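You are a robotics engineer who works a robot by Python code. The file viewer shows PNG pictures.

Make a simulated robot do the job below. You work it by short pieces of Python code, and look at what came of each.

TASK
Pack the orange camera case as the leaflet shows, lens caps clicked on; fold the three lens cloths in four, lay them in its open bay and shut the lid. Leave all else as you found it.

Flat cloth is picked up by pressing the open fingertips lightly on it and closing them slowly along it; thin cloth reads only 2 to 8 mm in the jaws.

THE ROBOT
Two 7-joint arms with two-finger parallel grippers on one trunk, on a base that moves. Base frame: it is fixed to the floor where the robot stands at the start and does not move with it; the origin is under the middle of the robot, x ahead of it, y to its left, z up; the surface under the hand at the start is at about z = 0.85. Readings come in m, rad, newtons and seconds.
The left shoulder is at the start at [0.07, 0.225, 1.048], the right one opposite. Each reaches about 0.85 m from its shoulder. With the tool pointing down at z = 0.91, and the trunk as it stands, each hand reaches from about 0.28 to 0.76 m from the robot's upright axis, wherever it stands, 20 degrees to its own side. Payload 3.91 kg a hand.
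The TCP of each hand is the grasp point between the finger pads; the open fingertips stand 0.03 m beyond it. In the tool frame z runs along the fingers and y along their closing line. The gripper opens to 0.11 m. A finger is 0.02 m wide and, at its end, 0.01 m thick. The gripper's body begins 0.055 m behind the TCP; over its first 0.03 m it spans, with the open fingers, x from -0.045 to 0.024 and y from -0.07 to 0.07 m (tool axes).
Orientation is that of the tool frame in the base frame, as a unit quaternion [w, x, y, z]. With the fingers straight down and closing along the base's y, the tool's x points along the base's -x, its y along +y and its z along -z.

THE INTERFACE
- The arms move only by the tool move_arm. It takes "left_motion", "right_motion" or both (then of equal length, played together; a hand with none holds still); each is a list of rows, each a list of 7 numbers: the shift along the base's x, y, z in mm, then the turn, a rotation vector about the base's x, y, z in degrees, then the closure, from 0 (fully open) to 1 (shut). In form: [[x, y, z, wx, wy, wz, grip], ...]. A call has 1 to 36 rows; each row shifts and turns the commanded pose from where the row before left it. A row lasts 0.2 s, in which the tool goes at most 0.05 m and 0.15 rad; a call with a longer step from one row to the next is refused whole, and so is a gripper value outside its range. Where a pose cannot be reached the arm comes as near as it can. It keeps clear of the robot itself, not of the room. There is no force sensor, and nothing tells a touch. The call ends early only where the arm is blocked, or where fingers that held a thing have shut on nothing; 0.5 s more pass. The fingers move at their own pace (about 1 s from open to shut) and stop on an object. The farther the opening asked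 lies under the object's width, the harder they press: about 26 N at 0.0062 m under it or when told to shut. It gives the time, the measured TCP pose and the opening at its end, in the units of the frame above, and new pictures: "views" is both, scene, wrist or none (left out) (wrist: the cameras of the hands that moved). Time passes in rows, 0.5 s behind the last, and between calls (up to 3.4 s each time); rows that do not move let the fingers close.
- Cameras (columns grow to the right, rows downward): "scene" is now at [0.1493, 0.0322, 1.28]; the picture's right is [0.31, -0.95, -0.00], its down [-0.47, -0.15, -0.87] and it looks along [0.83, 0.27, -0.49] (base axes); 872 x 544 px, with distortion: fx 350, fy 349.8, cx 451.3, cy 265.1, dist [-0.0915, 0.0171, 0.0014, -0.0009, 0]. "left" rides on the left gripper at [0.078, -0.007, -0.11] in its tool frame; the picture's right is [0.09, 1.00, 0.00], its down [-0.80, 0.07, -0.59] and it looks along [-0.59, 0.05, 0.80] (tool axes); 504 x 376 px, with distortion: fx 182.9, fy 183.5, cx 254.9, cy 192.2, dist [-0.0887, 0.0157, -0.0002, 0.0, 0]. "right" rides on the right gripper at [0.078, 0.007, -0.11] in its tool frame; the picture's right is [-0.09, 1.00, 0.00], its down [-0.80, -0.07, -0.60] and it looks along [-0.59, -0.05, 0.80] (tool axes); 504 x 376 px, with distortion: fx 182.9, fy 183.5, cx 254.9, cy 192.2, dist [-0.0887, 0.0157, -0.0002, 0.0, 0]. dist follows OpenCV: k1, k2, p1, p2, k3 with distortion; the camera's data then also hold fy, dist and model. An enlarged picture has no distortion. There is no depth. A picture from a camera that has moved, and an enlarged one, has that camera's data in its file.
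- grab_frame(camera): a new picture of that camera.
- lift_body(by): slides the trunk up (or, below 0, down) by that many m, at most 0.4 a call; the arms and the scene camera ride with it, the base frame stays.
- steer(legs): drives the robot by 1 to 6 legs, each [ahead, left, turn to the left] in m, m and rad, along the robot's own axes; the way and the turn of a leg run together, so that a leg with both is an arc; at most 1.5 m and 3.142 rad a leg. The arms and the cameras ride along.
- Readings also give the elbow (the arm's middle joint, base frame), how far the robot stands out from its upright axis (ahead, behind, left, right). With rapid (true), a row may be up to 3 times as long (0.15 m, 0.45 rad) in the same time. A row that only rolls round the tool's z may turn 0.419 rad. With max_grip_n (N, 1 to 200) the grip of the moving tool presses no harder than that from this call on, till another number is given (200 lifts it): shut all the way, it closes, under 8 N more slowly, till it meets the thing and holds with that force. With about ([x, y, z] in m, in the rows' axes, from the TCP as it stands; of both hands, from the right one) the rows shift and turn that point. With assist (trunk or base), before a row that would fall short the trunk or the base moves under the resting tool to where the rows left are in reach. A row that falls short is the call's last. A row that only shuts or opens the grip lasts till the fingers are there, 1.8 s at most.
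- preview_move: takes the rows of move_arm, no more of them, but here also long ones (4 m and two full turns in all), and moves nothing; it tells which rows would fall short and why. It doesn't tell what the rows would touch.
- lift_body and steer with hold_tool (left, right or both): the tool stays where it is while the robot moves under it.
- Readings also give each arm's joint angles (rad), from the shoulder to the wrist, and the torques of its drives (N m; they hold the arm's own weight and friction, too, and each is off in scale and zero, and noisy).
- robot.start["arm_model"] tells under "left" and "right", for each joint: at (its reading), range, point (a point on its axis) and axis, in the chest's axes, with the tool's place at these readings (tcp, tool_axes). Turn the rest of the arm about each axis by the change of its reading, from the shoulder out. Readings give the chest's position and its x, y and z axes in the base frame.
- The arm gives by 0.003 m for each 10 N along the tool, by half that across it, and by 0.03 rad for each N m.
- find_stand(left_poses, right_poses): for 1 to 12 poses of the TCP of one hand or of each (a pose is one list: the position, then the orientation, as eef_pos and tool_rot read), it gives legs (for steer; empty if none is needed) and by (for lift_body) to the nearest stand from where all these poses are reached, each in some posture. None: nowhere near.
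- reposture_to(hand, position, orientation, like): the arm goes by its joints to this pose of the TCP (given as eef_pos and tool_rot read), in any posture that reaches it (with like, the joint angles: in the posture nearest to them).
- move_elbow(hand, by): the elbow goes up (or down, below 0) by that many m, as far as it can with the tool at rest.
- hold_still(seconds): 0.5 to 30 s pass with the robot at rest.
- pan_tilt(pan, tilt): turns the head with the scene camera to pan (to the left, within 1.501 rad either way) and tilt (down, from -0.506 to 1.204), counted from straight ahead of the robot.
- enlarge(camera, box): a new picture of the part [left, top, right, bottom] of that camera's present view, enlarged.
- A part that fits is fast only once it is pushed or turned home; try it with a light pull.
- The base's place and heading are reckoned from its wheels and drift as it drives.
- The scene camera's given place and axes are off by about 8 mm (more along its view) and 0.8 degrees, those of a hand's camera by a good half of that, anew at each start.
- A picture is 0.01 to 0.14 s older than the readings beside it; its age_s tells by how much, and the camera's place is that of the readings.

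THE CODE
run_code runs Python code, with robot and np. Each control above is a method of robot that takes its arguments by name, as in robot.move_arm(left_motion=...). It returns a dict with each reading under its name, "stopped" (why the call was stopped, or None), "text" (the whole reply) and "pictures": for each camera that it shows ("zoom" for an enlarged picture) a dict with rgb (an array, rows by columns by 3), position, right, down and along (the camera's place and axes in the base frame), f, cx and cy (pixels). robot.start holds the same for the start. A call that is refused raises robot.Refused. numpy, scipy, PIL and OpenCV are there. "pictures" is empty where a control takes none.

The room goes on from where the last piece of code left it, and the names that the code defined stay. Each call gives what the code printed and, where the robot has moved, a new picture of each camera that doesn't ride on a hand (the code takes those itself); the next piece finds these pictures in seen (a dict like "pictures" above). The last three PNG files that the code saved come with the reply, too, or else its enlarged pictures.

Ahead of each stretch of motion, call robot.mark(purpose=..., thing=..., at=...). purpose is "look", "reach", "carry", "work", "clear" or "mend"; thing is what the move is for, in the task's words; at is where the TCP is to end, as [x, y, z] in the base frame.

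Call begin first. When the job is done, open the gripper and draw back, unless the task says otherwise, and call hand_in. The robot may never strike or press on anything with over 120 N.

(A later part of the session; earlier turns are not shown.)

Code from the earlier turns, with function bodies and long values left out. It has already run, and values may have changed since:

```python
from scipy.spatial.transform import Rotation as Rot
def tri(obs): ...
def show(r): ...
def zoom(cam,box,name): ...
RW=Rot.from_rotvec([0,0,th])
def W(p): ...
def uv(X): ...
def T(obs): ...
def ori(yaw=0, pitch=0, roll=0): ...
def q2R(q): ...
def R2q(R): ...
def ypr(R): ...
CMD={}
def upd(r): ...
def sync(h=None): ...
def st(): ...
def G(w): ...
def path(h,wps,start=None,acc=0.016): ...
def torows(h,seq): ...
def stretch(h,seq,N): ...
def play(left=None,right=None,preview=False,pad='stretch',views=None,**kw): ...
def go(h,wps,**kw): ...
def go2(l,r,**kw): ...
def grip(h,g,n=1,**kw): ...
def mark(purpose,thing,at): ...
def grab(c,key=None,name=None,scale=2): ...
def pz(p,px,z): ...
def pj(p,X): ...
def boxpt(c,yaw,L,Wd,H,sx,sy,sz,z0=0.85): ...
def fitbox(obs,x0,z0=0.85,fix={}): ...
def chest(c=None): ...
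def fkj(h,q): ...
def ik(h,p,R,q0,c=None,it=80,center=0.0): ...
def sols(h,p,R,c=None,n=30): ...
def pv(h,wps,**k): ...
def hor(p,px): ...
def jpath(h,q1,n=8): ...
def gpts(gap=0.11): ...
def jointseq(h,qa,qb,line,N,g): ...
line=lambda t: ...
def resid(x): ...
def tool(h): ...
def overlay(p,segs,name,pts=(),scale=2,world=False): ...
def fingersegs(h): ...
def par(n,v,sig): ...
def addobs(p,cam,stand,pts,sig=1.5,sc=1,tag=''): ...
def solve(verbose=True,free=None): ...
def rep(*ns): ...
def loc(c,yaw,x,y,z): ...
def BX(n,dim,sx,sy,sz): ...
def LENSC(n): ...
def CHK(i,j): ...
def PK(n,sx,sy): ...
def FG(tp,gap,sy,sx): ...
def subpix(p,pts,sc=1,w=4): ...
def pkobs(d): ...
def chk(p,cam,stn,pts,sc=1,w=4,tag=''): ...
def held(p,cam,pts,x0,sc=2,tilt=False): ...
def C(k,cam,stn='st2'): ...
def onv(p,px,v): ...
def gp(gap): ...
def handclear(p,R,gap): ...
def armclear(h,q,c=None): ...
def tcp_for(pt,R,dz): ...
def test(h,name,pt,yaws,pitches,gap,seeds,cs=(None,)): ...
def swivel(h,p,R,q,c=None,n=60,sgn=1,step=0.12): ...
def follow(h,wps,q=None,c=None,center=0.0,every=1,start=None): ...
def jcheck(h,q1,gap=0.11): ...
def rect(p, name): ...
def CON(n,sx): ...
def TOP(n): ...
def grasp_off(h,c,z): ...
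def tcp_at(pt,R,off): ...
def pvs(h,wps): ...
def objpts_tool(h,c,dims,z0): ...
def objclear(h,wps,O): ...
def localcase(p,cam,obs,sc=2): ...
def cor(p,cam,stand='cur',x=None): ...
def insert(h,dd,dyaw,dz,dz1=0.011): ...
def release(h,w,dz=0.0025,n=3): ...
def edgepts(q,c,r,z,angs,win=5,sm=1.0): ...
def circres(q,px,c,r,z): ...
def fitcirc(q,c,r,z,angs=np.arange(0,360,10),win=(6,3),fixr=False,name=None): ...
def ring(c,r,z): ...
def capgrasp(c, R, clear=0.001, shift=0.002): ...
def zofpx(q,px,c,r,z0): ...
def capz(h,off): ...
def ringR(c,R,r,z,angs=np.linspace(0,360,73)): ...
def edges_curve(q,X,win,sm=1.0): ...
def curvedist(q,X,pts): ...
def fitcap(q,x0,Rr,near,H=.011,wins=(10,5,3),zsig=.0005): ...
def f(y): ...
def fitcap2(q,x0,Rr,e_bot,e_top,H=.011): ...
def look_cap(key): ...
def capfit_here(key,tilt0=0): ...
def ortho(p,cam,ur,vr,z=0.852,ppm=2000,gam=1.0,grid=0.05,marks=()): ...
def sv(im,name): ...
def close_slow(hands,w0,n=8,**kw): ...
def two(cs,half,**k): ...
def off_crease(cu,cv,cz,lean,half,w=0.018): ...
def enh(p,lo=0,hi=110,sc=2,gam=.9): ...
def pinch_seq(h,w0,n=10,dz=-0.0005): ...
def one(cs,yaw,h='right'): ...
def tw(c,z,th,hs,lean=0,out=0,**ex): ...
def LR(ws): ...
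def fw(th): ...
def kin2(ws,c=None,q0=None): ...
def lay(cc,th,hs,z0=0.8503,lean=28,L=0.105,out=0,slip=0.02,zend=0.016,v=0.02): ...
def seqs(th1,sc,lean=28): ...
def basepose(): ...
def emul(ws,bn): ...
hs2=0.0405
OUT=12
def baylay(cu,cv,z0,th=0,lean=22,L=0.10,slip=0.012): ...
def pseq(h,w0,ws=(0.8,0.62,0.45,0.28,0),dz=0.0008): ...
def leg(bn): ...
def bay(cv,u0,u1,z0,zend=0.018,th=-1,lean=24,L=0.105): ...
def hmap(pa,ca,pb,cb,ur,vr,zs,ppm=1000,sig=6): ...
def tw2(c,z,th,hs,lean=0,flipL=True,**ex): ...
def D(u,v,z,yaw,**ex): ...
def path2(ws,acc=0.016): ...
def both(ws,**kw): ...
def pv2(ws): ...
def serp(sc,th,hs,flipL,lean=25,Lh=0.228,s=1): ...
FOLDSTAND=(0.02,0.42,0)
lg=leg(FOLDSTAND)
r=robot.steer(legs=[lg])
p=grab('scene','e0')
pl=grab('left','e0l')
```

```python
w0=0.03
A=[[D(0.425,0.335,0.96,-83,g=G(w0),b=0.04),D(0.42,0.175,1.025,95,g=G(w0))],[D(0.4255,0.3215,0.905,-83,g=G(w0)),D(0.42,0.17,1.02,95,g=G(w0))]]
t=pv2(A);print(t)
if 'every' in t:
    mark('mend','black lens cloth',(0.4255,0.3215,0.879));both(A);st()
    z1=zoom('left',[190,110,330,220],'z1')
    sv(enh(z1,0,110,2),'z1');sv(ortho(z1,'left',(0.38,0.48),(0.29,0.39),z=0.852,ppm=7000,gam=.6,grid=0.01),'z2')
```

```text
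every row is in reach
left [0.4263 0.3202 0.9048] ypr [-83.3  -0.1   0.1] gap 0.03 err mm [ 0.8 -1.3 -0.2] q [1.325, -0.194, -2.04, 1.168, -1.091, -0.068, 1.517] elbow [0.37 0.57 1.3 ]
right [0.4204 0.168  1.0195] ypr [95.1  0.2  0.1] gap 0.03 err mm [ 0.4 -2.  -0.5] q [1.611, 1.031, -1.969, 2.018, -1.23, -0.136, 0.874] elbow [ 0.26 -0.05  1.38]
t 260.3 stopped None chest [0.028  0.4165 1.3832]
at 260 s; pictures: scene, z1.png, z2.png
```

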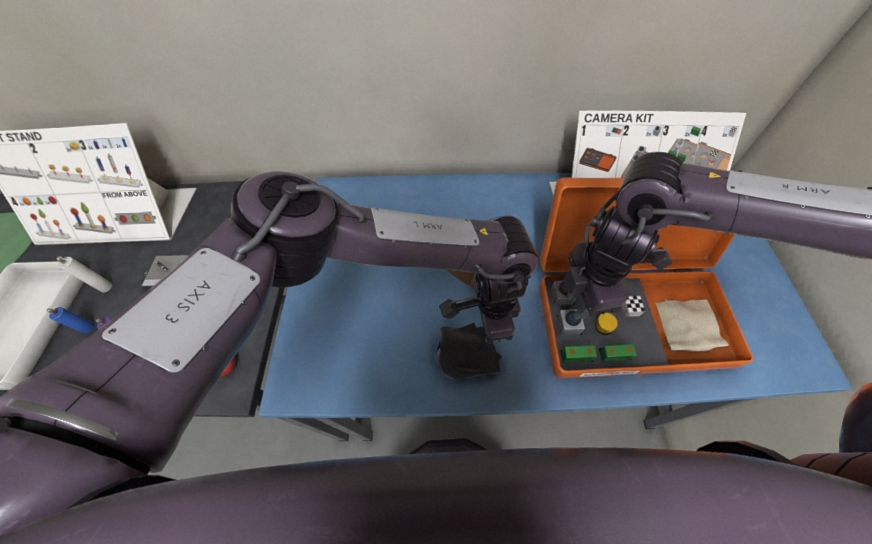

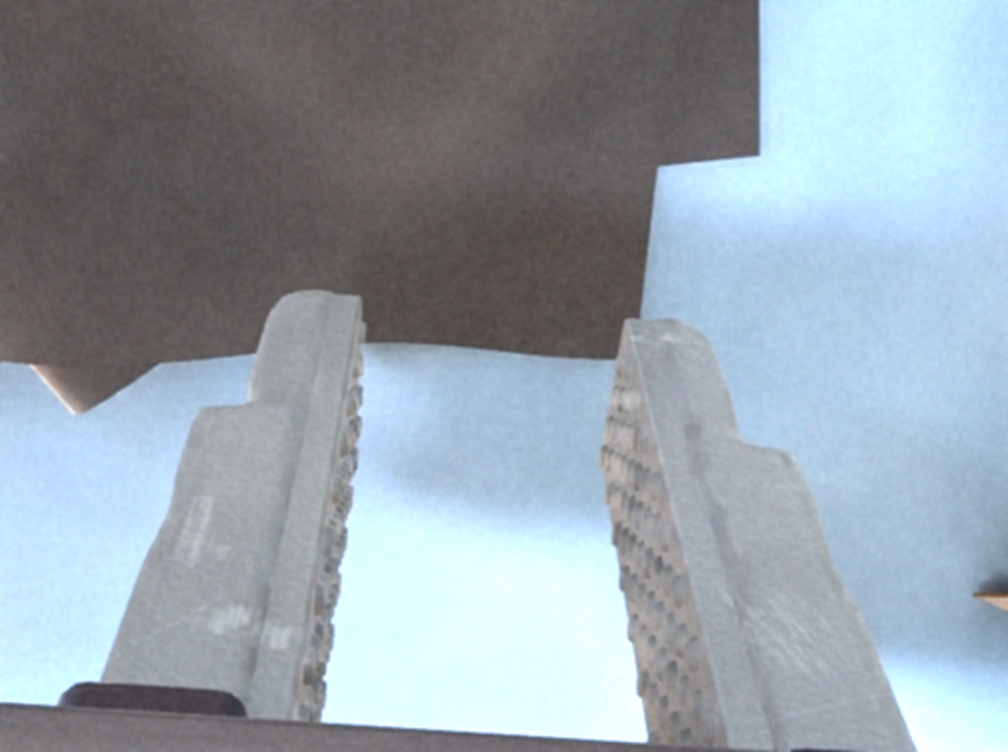

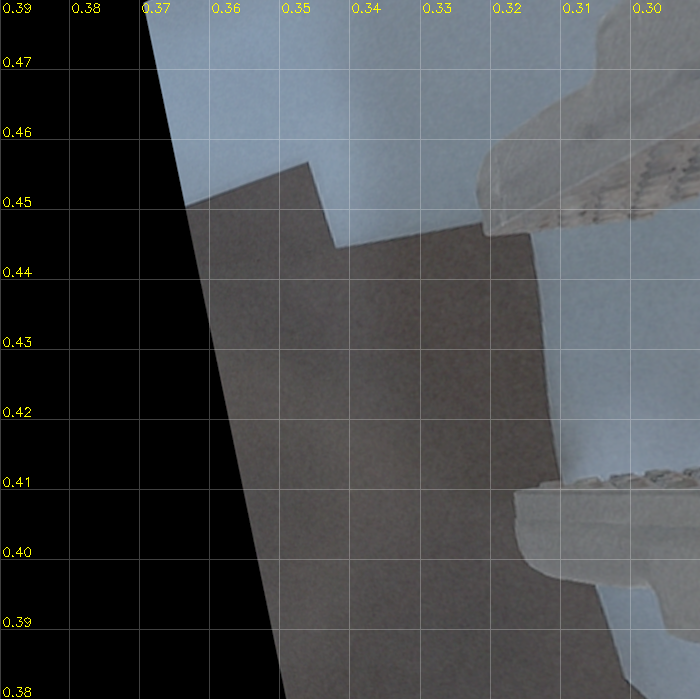

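```python
go('left',[D(0.4268,0.3197,0.8785,-83,v=0.012)]);st()
play(left=pseq('left',w0,ws=(0.72,0.45,0),dz=0.0),max_grip_n=14);st()
z1=zoom('left',[200,110,320,200],'z1');sv(enh(z1,0,110,2),'z1')
```

```text
Traceback (most recent call last):
  File "code141", line 2, in <module>
    go('left',[D(0.4268,0.3197,0.8785,-83,v=0.012)]);st()
               ~^^^^^^^^^^^^^^^^^^^^^^^^^^^^^^^^^^
TypeError: D() got multiple values for argument 'v'
at 260 s; pictures: none, as the robot has not moved
```

```python
def D(u_,v_,z_,yaw,**ex): return dict(p=[u_,v_,z_],R=ori(yaw),**ex)
go('left',[D(0.4268,0.3197,0.8785,-83,v=0.012)]);st()
play(left=pseq('left',w0,ws=(0.72,0.45,0),dz=0.0),max_grip_n=14);st()
z1=zoom('left',[200,110,320,200],'z1');sv(enh(z1,0,110,2),'z1')
```

```text
left [0.4276 0.3181 0.8808] ypr [-83.3   0.1  -0.1] gap 0.03 err mm [ 0.8 -1.6  2.3] q [1.251, -0.218, -2.04, 1.065, -1.075, -0.091, 1.447] elbow [0.36 0.56 1.28]
right [0.4198 0.1683 1.0199] ypr [95.1  0.1  0.1] gap 0.03 err mm [-0.2 -1.7 -0.1] q [1.613, 1.031, -1.967, 2.018, -1.232, -0.136, 0.874] elbow [ 0.26 -0.05  1.38]
t 261.3 stopped None chest [0.027  0.4169 1.3825]
left [0.4267 0.3172 0.8808] ypr [-82.9  -0.3   0.1] gap 0.0023 err mm [-0.1 -2.5  2.3] q [1.25, -0.223, -2.039, 1.061, -1.082, -0.096, 1.456] elbow [0.36 0.56 1.28]
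right [0.4201 0.1673 1.0198] ypr [95.1  0.2  0.1] gap 0.03 err mm [ 0.1 -2.7 -0.2] q [1.613, 1.033, -1.967, 2.016, -1.232, -0.134, 0.871] elbow [ 0.26 -0.05  1.38]
t 264.1 stopped None chest [0.027  0.4167 1.3824]
at 264 s; pictures: scene, z1.png
```

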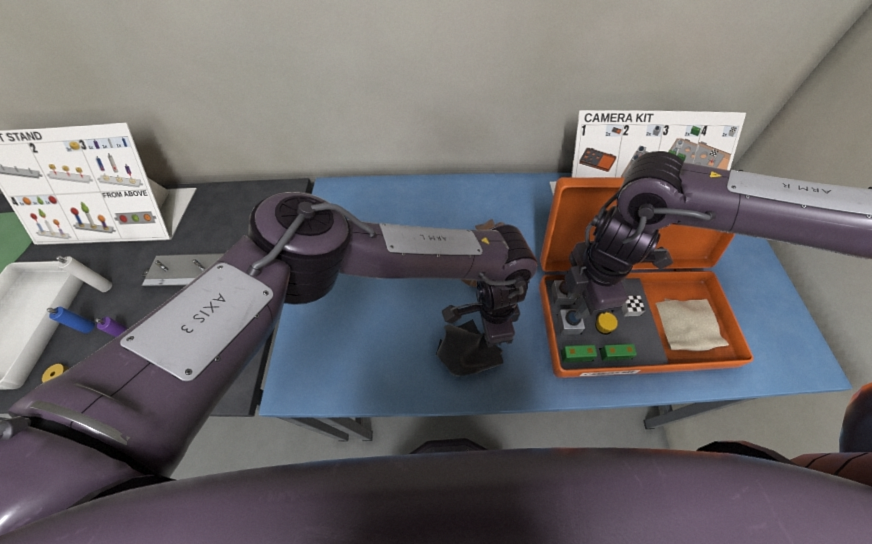

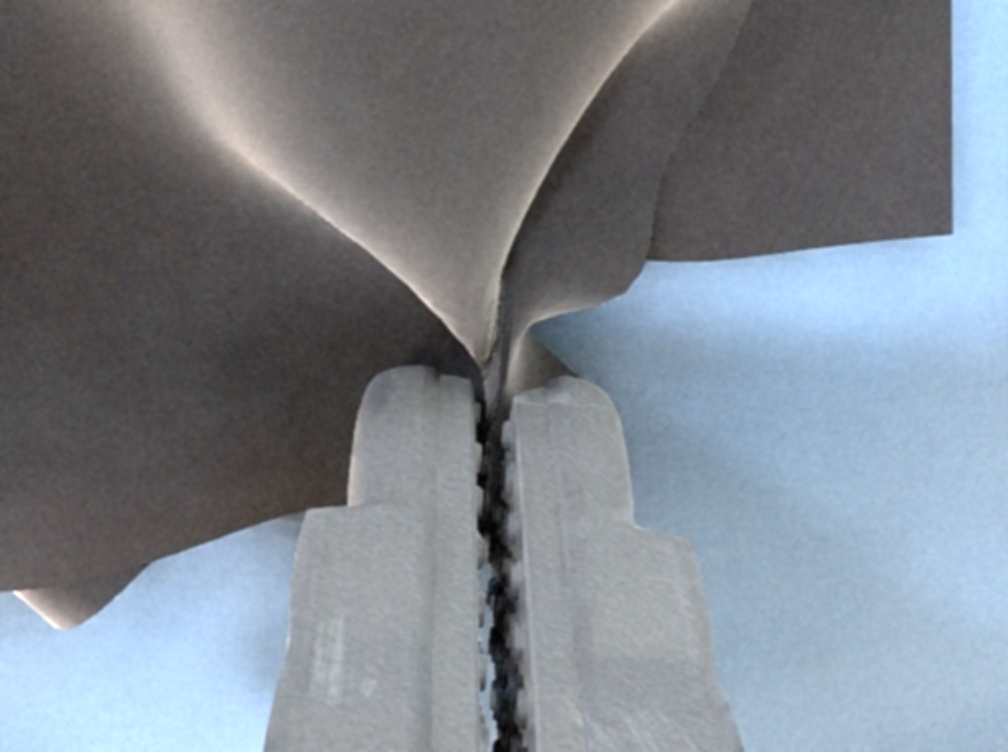

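```python
def Dt(tip,yaw,out=0,lean=0,h='left',**ex):
    """by tip position; out: body leans toward the camera side"""
    R=ori(yaw,out,lean);return dict(p=tcp_for(tip,R,0.03),R=R,**ex)
print((RW.inv()*ori(-90,18)).apply([0,0,1]))
A=[[Dt((0.415,0.33,0.895),-85,4,v=0.02,b=0.02),None],[Dt((0.38,0.385,0.925),-90,12,v=0.02),None],[Dt((0.35,0.43,0.912),-95,18,v=0.02),D(0.43,0.235,1.0,100)]]
t=pv2(A);print(t)
if 'every' in t:
    mark('mend','black lens cloth',A[-1][0]['p']);both(A);st()
    z1=zoom('scene',[420,305,520,400],'z1');pr=grab('right');pl=grab('left')
    sv(enh(z1,0,120,1.5),'z1');sv(enh(pl,0,120,2),'z2');sv(ortho(z1,'scene',(0.30,0.48),(0.28,0.46),z=0.853,ppm=4000,gam=.6),'z3')
```

```text
[ 0.     -0.309  -0.9511]
every row is in reach
left [0.3512 0.438  0.9407] ypr [-94.9  18.   -0. ] gap 0.0023 err mm [ 0.4 -1.2  0.2] q [1.365, 0.518, -2.042, 1.948, -0.773, -0.272, 1.187] elbow [0.35 0.78 1.32]
right [0.43   0.2327 0.9997] ypr [100.2   0.3   0.2] gap 0.03 err mm [-0.  -2.3 -0.3] q [1.559, 0.805, -1.969, 1.941, -1.189, -0.15, 0.935] elbow [ 0.32 -0.01  1.37]
t 266.9 stopped None chest [0.0279 0.4181 1.3836]
at 267 s; pictures: scene, z1.png, z2.png, z3.png
```

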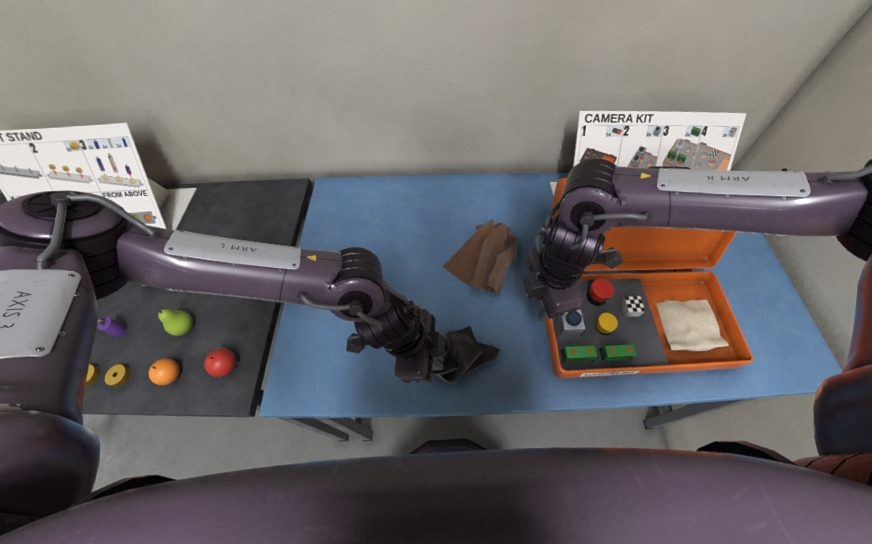

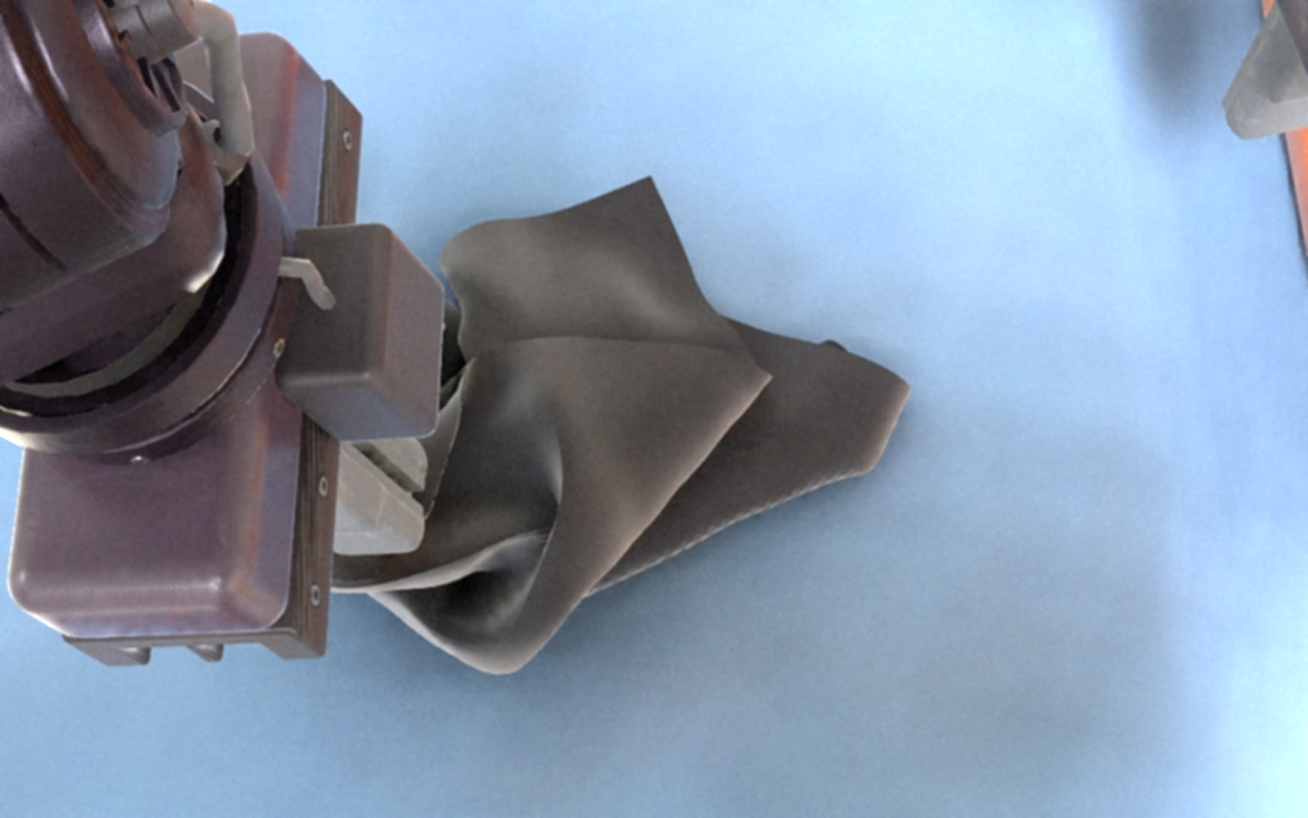

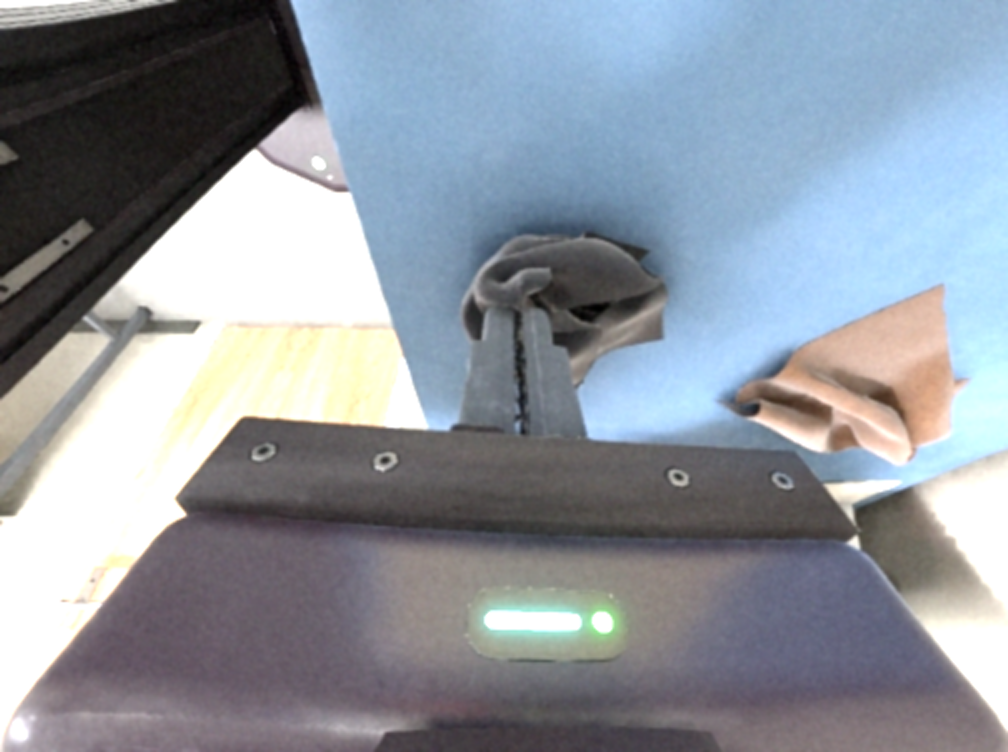

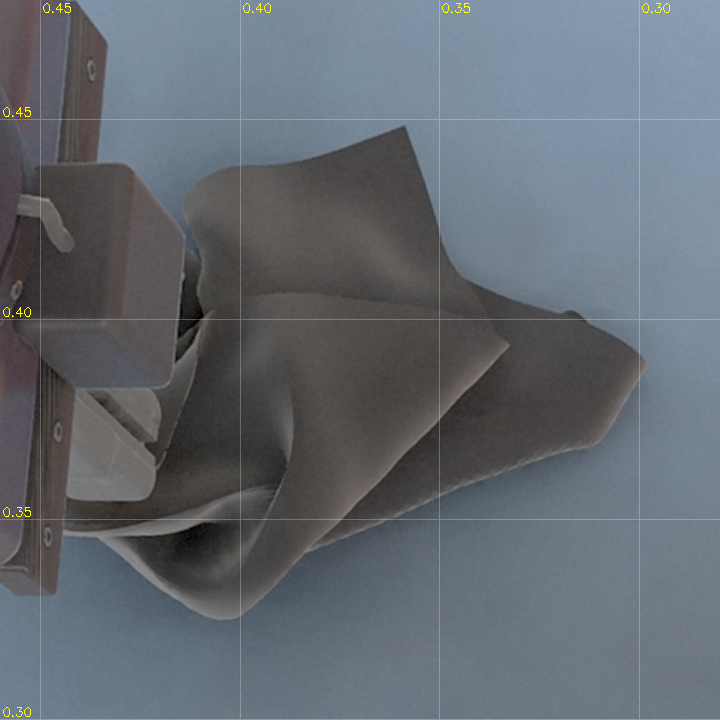

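```python
w0=0.023
A=[[None,Dt((0.432,0.345,0.92),108,10,g=G(w0),b=0.03)],[None,Dt((0.4305,0.363,0.872),108,10,g=G(w0),v=0.025)]]
t=pv2(A+[[None,Dt((0.4305,0.363,0.849),108,10)]]);print(t)
if 'every' in t:
    mark('mend','black lens cloth',A[-1][1]['p']);go('right',[a[1] for a in A]);st()
    z1=zoom('right',[180,100,320,210],'z1')
    sv(enh(z1,0,80,2),'z1');sv(ortho(z1,'right',(0.38,0.48),(0.32,0.42),z=0.852,ppm=7000,gam=.5,grid=0.01),'z2')
```

```text
every row is in reach
left [0.3514 0.4388 0.9407] ypr [-94.9  18.1   0.1] gap 0.0023 err mm [ 0.6 -0.5  0.2] q [1.365, 0.518, -2.042, 1.948, -0.773, -0.272, 1.189] elbow [0.35 0.78 1.32]
right [0.4325 0.3556 0.901 ] ypr [107.8  10.    0. ] gap 0.0232 err mm [ 0.4 -2.4 -0.5] q [1.304, 0.468, -1.974, 1.606, -0.923, -0.136, 0.787] elbow [0.36 0.08 1.3 ]
t 269.5 stopped None chest [0.0282 0.4192 1.3836]
at 270 s; pictures: scene, z1.png, z2.png
```

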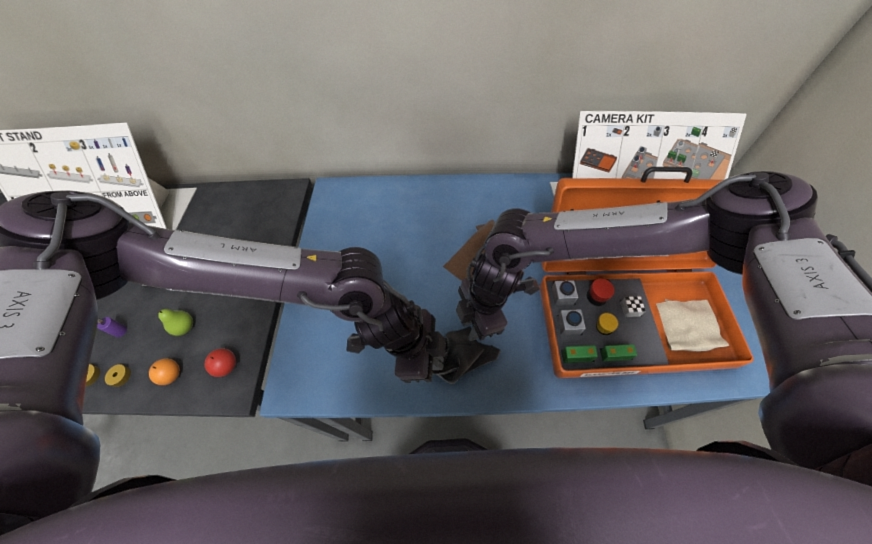

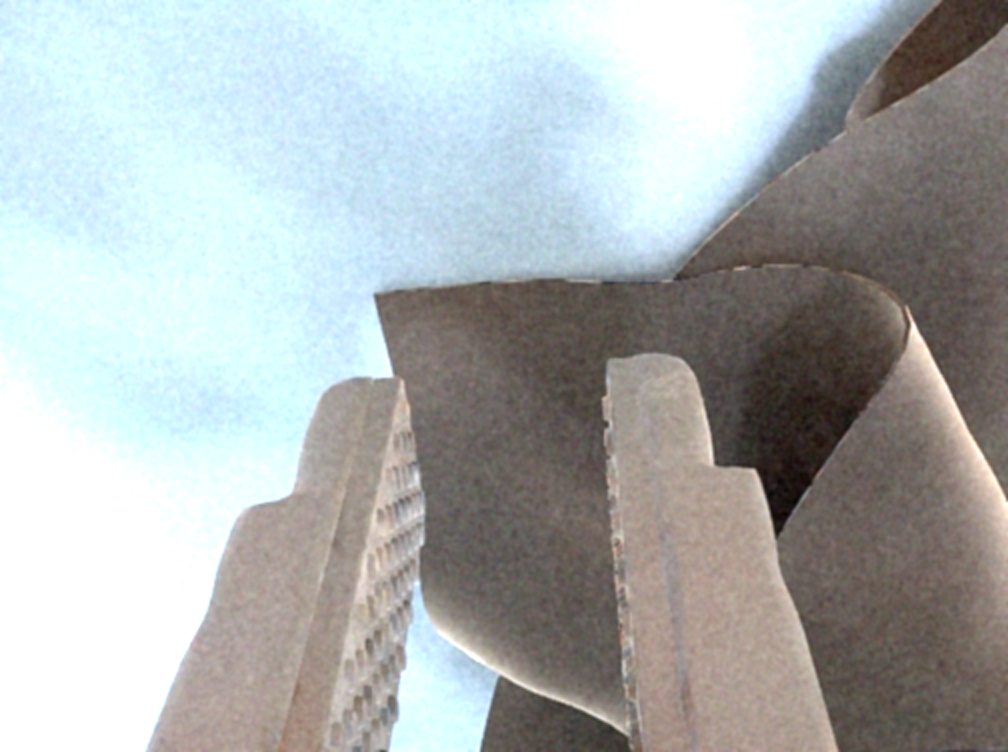

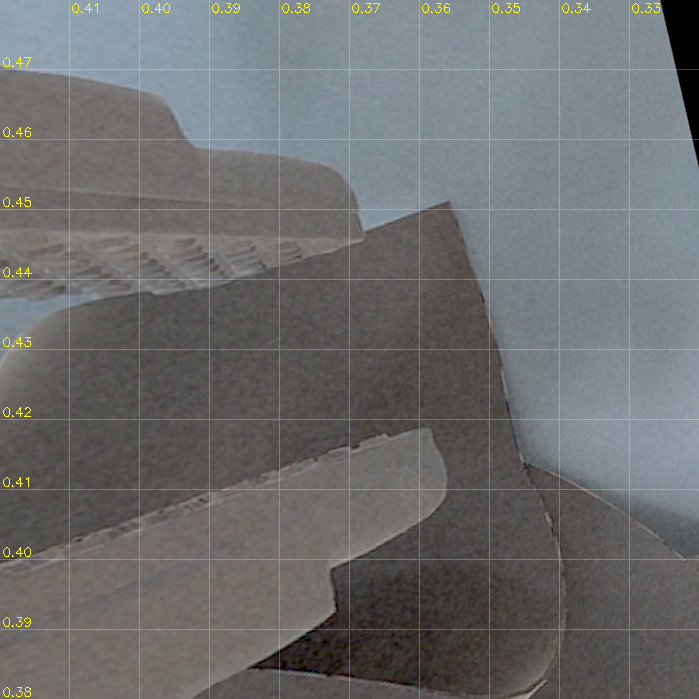

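```python
go('right',[Dt((0.4332,0.3625,0.8497),108,10,v=0.012)]);st()
play(right=pseq('right',w0,ws=(0.6,0),dz=0.0),max_grip_n=14);st()
z1=zoom('right',[190,110,310,200],'z1');sv(enh(z1,0,80,2),'z1')
```

```text
left [0.3507 0.4389 0.9409] ypr [-94.9  18.1   0.1] gap 0.0023 err mm [-0.1 -0.3  0.4] q [1.363, 0.517, -2.042, 1.946, -0.773, -0.272, 1.189] elbow [0.35 0.78 1.32]
right [0.4355 0.3557 0.8817] ypr [107.9  10.    0. ] gap 0.0232 err mm [ 0.7 -1.8  2.5] q [1.267, 0.442, -1.984, 1.536, -0.89, -0.133, 0.749] elbow [0.36 0.08 1.29]
t 270.6 stopped None chest [0.0267 0.4194 1.3838]
left [0.3513 0.4388 0.9407] ypr [-94.9  18.1   0.1] gap 0.0023 err mm [ 0.5 -0.4  0.2] q [1.365, 0.517, -2.042, 1.946, -0.773, -0.271, 1.189] elbow [0.35 0.78 1.32]
right [0.4359 0.3558 0.8817] ypr [108.1  10.3  -0.1] gap 0.0 err mm [ 1.1 -1.8  2.5] q [1.267, 0.445, -1.984, 1.538, -0.887, -0.131, 0.742] elbow [0.36 0.08 1.29]
t 272.0 stopped None chest [0.0274 0.4194 1.3836]
at 272 s; pictures: scene, z1.png
```

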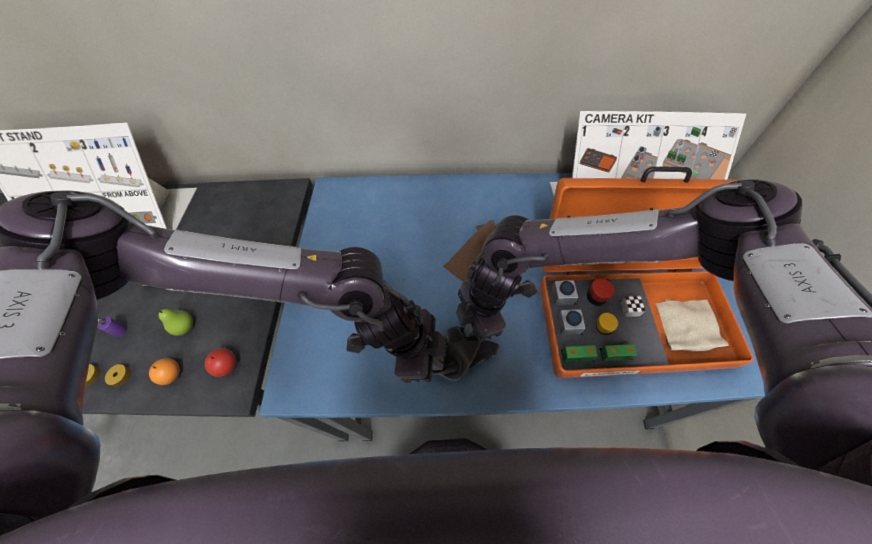

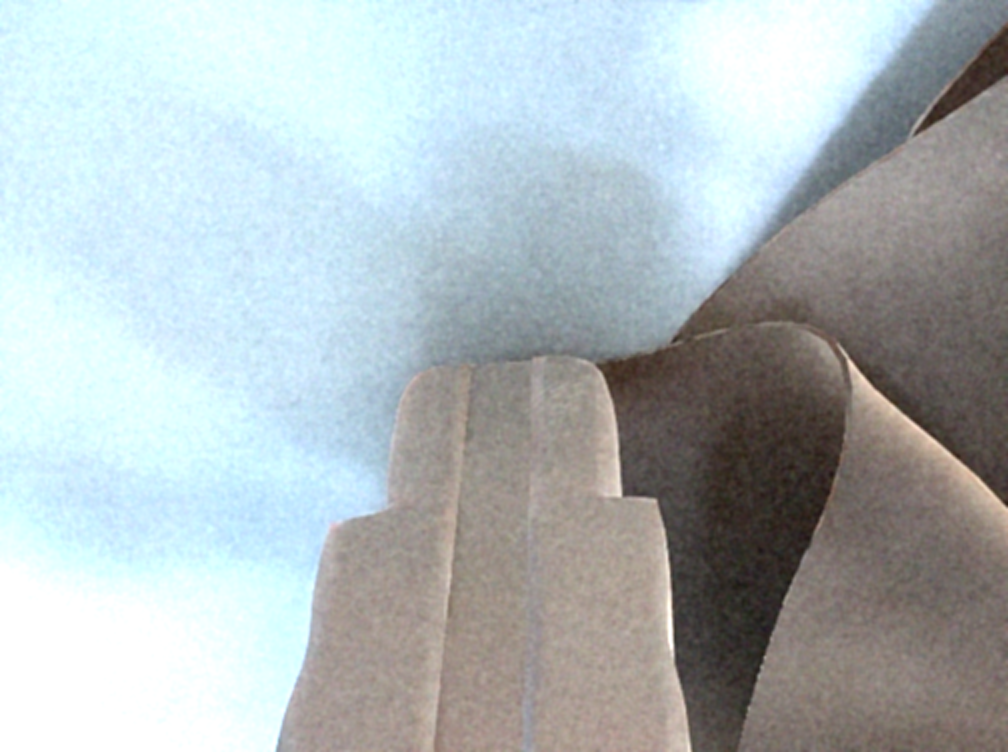

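```python
z1=zoom('scene',[435,310,505,380],'z1');z2=zoom('left',[270,130,370,200],'z2');sv(enh(z1,0,100,1.5),'z1');sv(enh(z2,0,110,2),'z2')
```

```text
at 272 s; pictures: z1.png, z2.png
```

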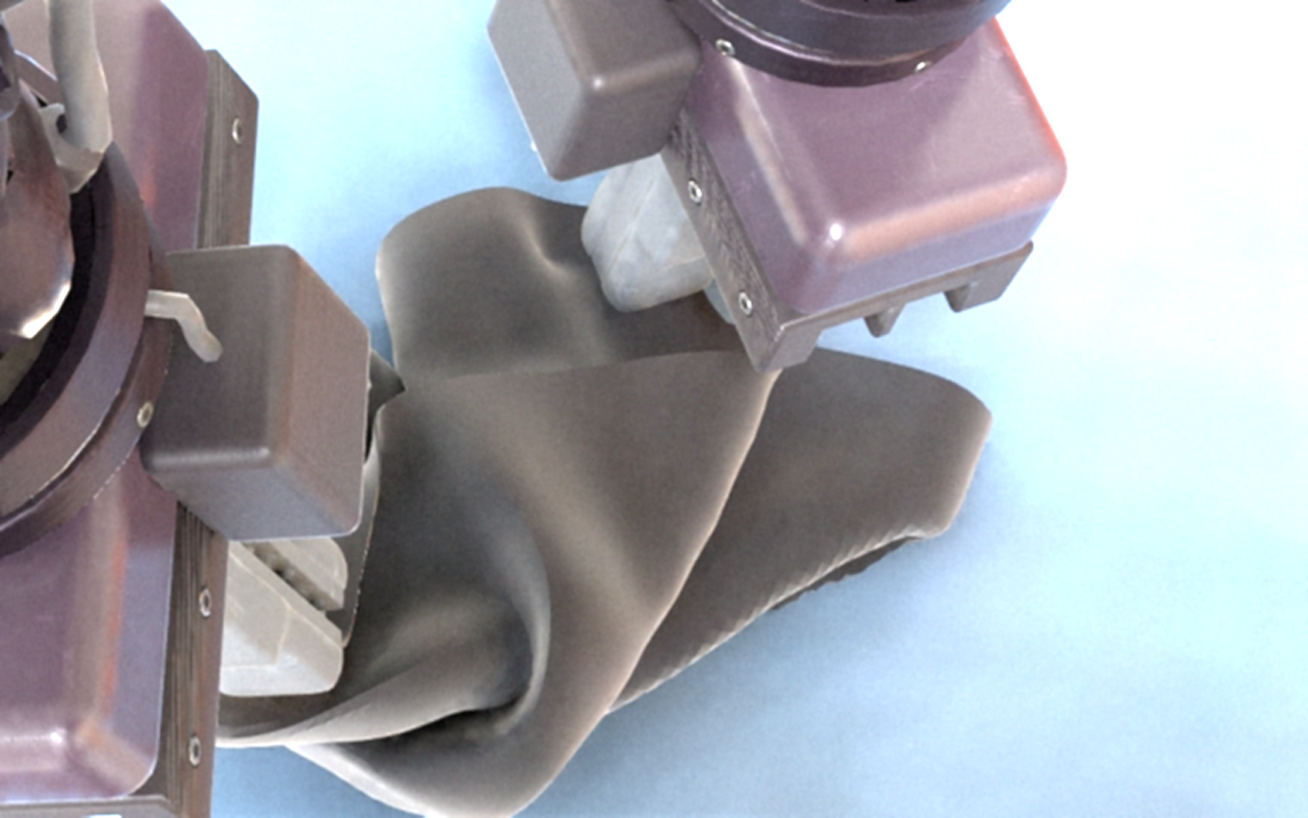

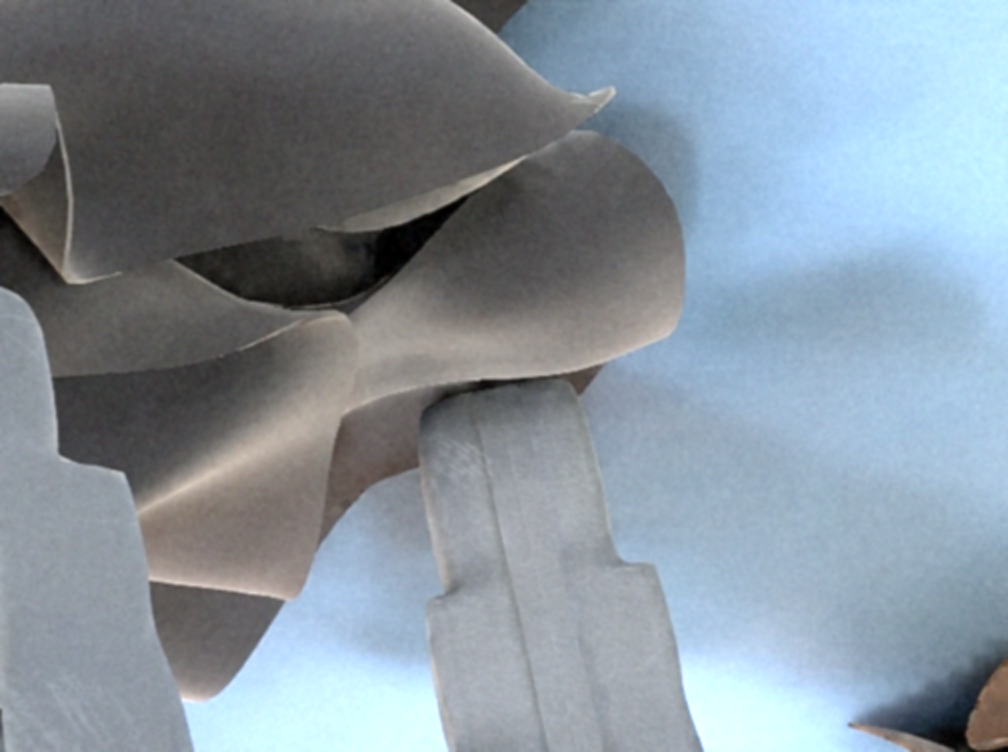

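```python
w0=0.031
A=[[None,dict(d=[0,0,0.012],v=0.015,b=0.005)],[None,Dt((0.427,0.362,0.876),108,1,g=G(w0),v=0.02)]]
t=pv2(A+[[None,Dt((0.42,0.368,0.849),108,0)]]);print(t)
if 'every' in t:
    mark('mend','black lens cloth',A[-1][1]['p']);go('right',[a[1] for a in A]);st()
    z1=zoom('right',[180,100,320,210],'z1')
    sv(enh(z1,0,80,2),'z1');sv(ortho(z1,'right',(0.38,0.48),(0.32,0.42),z=0.853,ppm=7000,gam=.5,grid=0.01),'z2')
```

```text
every row is in reach
left [0.3514 0.439  0.9411] ypr [-95.  18.   0.] gap 0.0023 err mm [ 0.6 -0.3  0.6] q [1.381, 0.511, -2.058, 1.951, -0.763, -0.265, 1.197] elbow [0.35 0.78 1.32]
right [0.4274 0.359  0.9057] ypr [108.    1.1   0.2] gap 0.0315 err mm [ 0.2 -2.5 -0.3] q [1.337, 0.354, -1.997, 1.602, -1.054, -0.223, 0.923] elbow [0.37 0.11 1.31]
t 273.5 stopped None chest [0.0281 0.4192 1.3832]
at 273 s; pictures: scene, z1.png, z2.png
```

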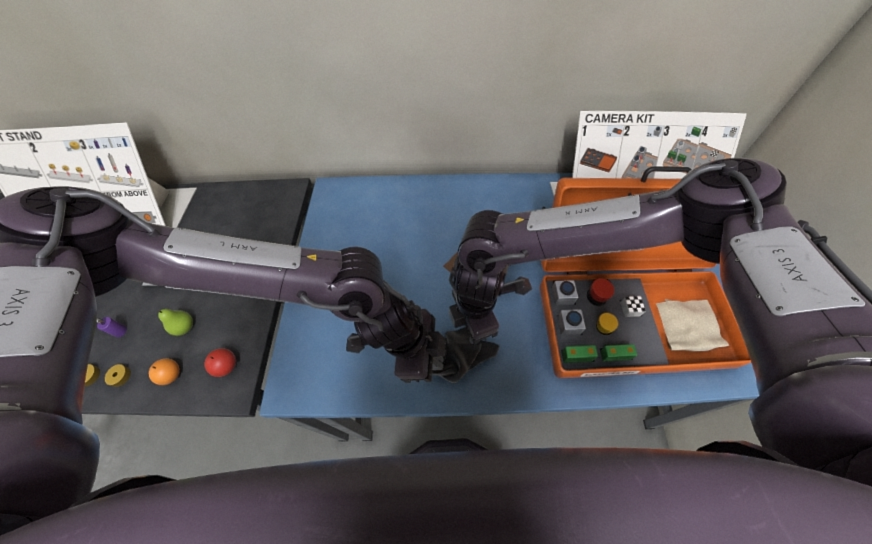

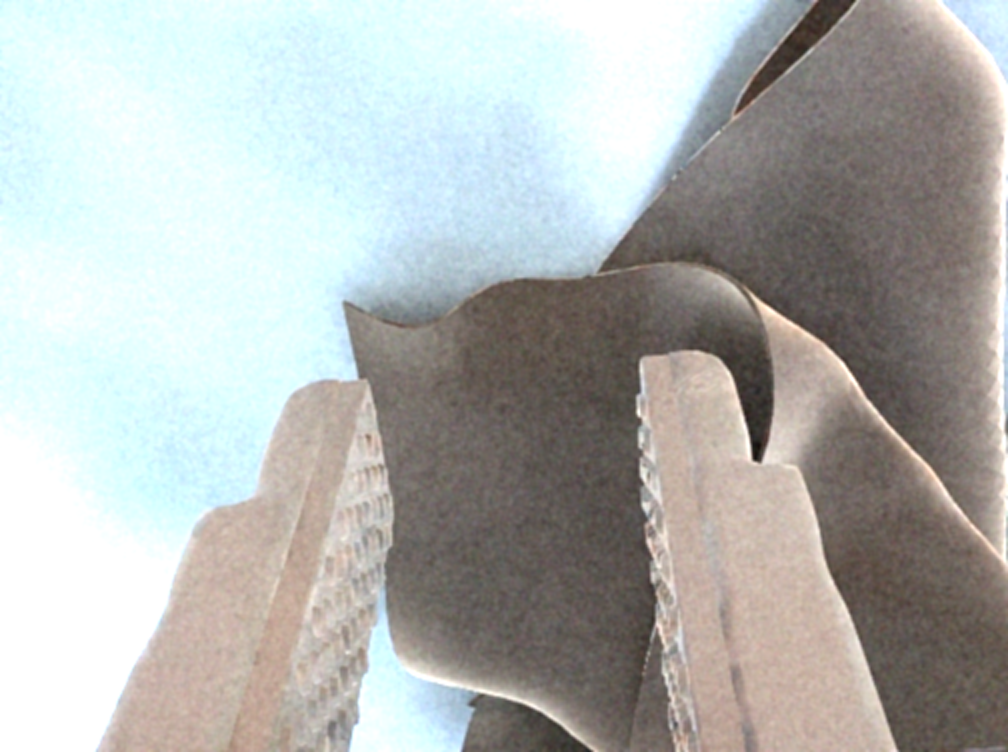

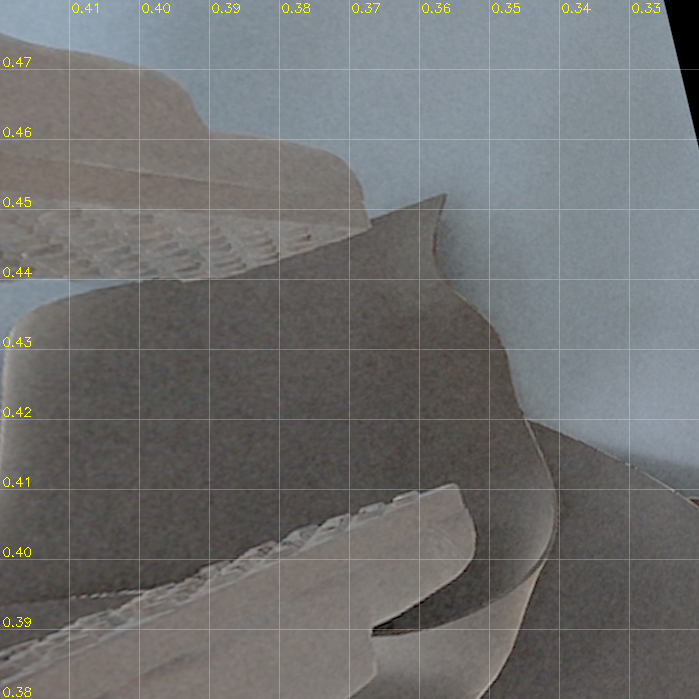

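```python
w0=0.027
go('right',[Dt((0.4322,0.3636,0.8487),108,0,g=G(w0),v=0.012)]);st()
z0_=zoom('right',[190,110,310,200],'z1');sv(enh(z0_,0,80,2),'z1')
play(right=pseq('right',w0,ws=(0.78,0.55),dz=0.0),max_grip_n=14);st()
z1=zoom('right',[190,110,310,200],'z2');sv(enh(z1,0,80,2),'z2')
```

```text
left [0.3508 0.4391 0.9411] ypr [-94.9  18.1   0.1] gap 0.0023 err mm [ 0.  -0.2  0.6] q [1.379, 0.511, -2.058, 1.95, -0.763, -0.265, 1.197] elbow [0.35 0.78 1.32]
right [0.4325 0.3623 0.8815] ypr [108.   -0.1   0.1] gap 0.0255 err mm [ 0.3 -1.3  2.8] q [1.29, 0.302, -2.016, 1.504, -1.026, -0.236, 0.89] elbow [0.37 0.12 1.29]
t 274.5 stopped None chest [0.027  0.4194 1.3834]
left [0.351 0.439 0.941] ypr [-94.9  18.1   0.1] gap 0.0023 err mm [ 0.2 -0.2  0.5] q [1.379, 0.511, -2.058, 1.95, -0.763, -0.265, 1.197] elbow [0.35 0.78 1.32]
right [0.4325 0.3624 0.8815] ypr [108.2   0.1   0.1] gap 0.0137 err mm [ 0.3 -1.2  2.8] q [1.29, 0.304, -2.016, 1.506, -1.025, -0.234, 0.885] elbow [0.37 0.12 1.29]
t 275.3 stopped None chest [0.027  0.4194 1.3832]
at 275 s; pictures: scene, z1.png, z2.png
```

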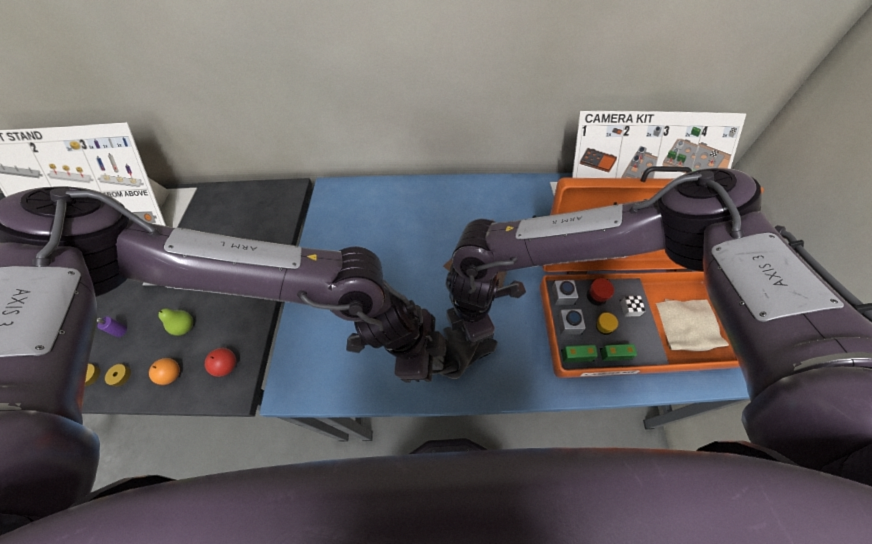

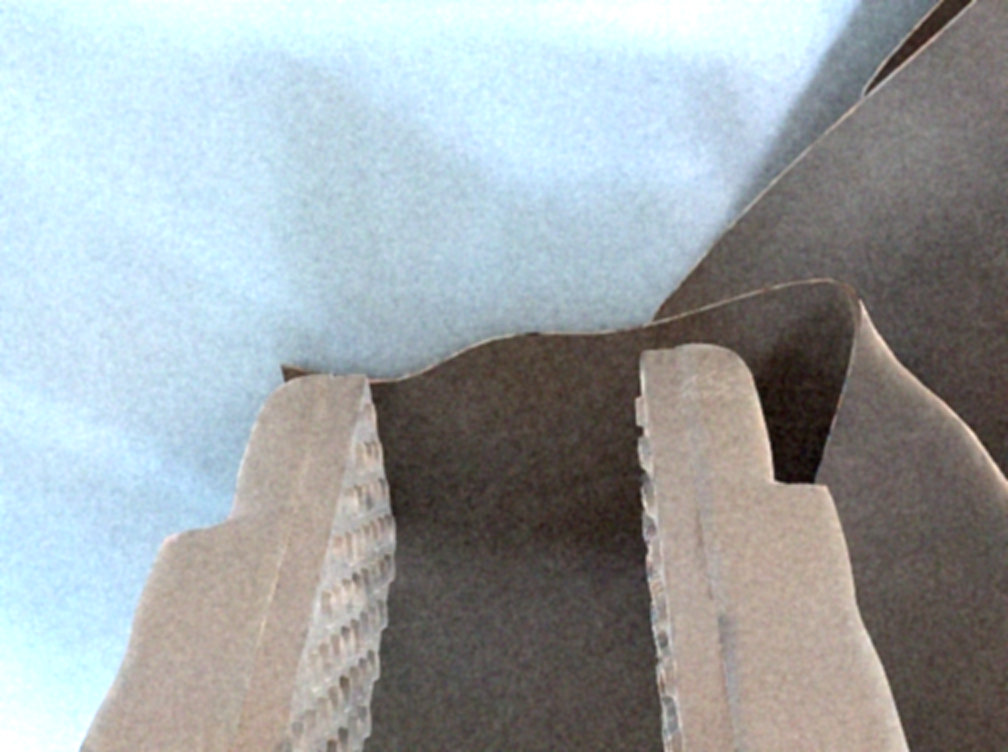

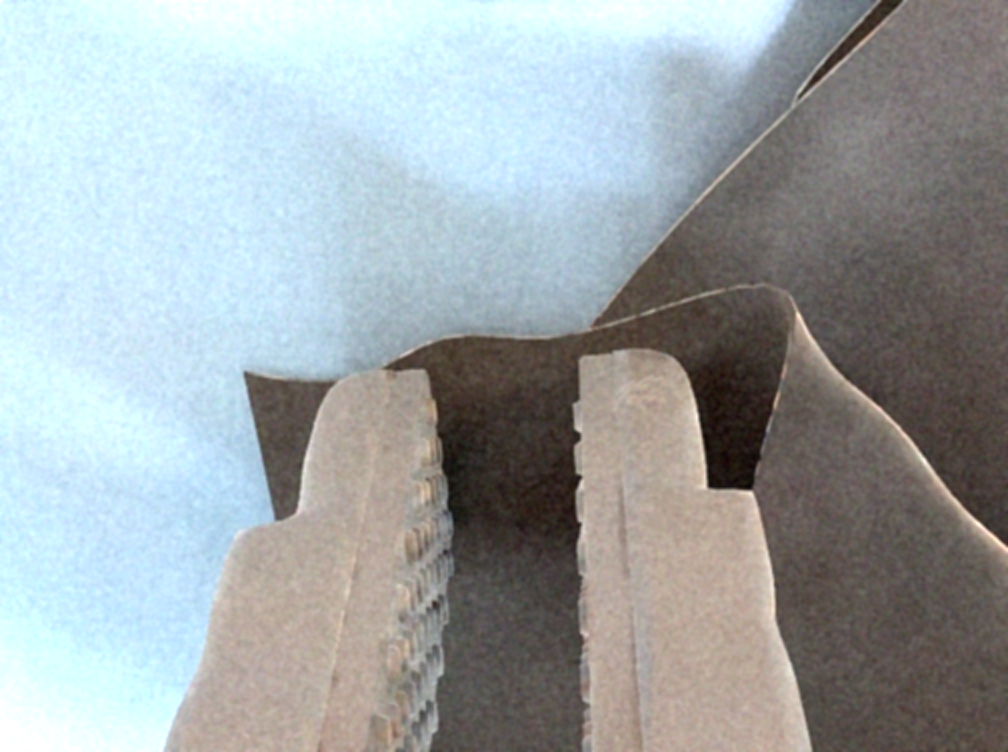

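```python
f18=fw(18);c=np.array([0.4322,0.3636])
def Rr1(c,z,lean,**ex): return tw(c,z,18,0,lean,0,**ex)[1]
go('right',[Rr1(c,0.8502,-6,v=0.006,b=0.0),Rr1(c+f18*0.033,0.8502,-6,v=0.012)]);st()
z1=zoom('right',[170,100,330,210],'z2');sv(enh(z1,0,80,2),'z1');sv(ortho(z1,'right',(0.40,0.50),(0.32,0.42),z=0.852,ppm=7000,gam=.5,grid=0.01),'z2')
```

```text
left [0.3509 0.439  0.9412] ypr [-94.9  18.1   0.1] gap 0.0023 err mm [ 0.1 -0.2  0.7] q [1.381, 0.511, -2.058, 1.95, -0.763, -0.265, 1.197] elbow [0.35 0.78 1.32]
right [0.4669 0.3733 0.8821] ypr [107.8   0.3   6.1] gap 0.0148 err mm [ 0.3 -1.4  2.1] q [1.288, 0.178, -1.988, 1.243, -1.112, -0.045, 0.791] elbow [0.38 0.16 1.29]
t 277.7 stopped None chest [0.0273 0.4195 1.3832]
at 278 s; pictures: scene, z1.png, z2.png
```

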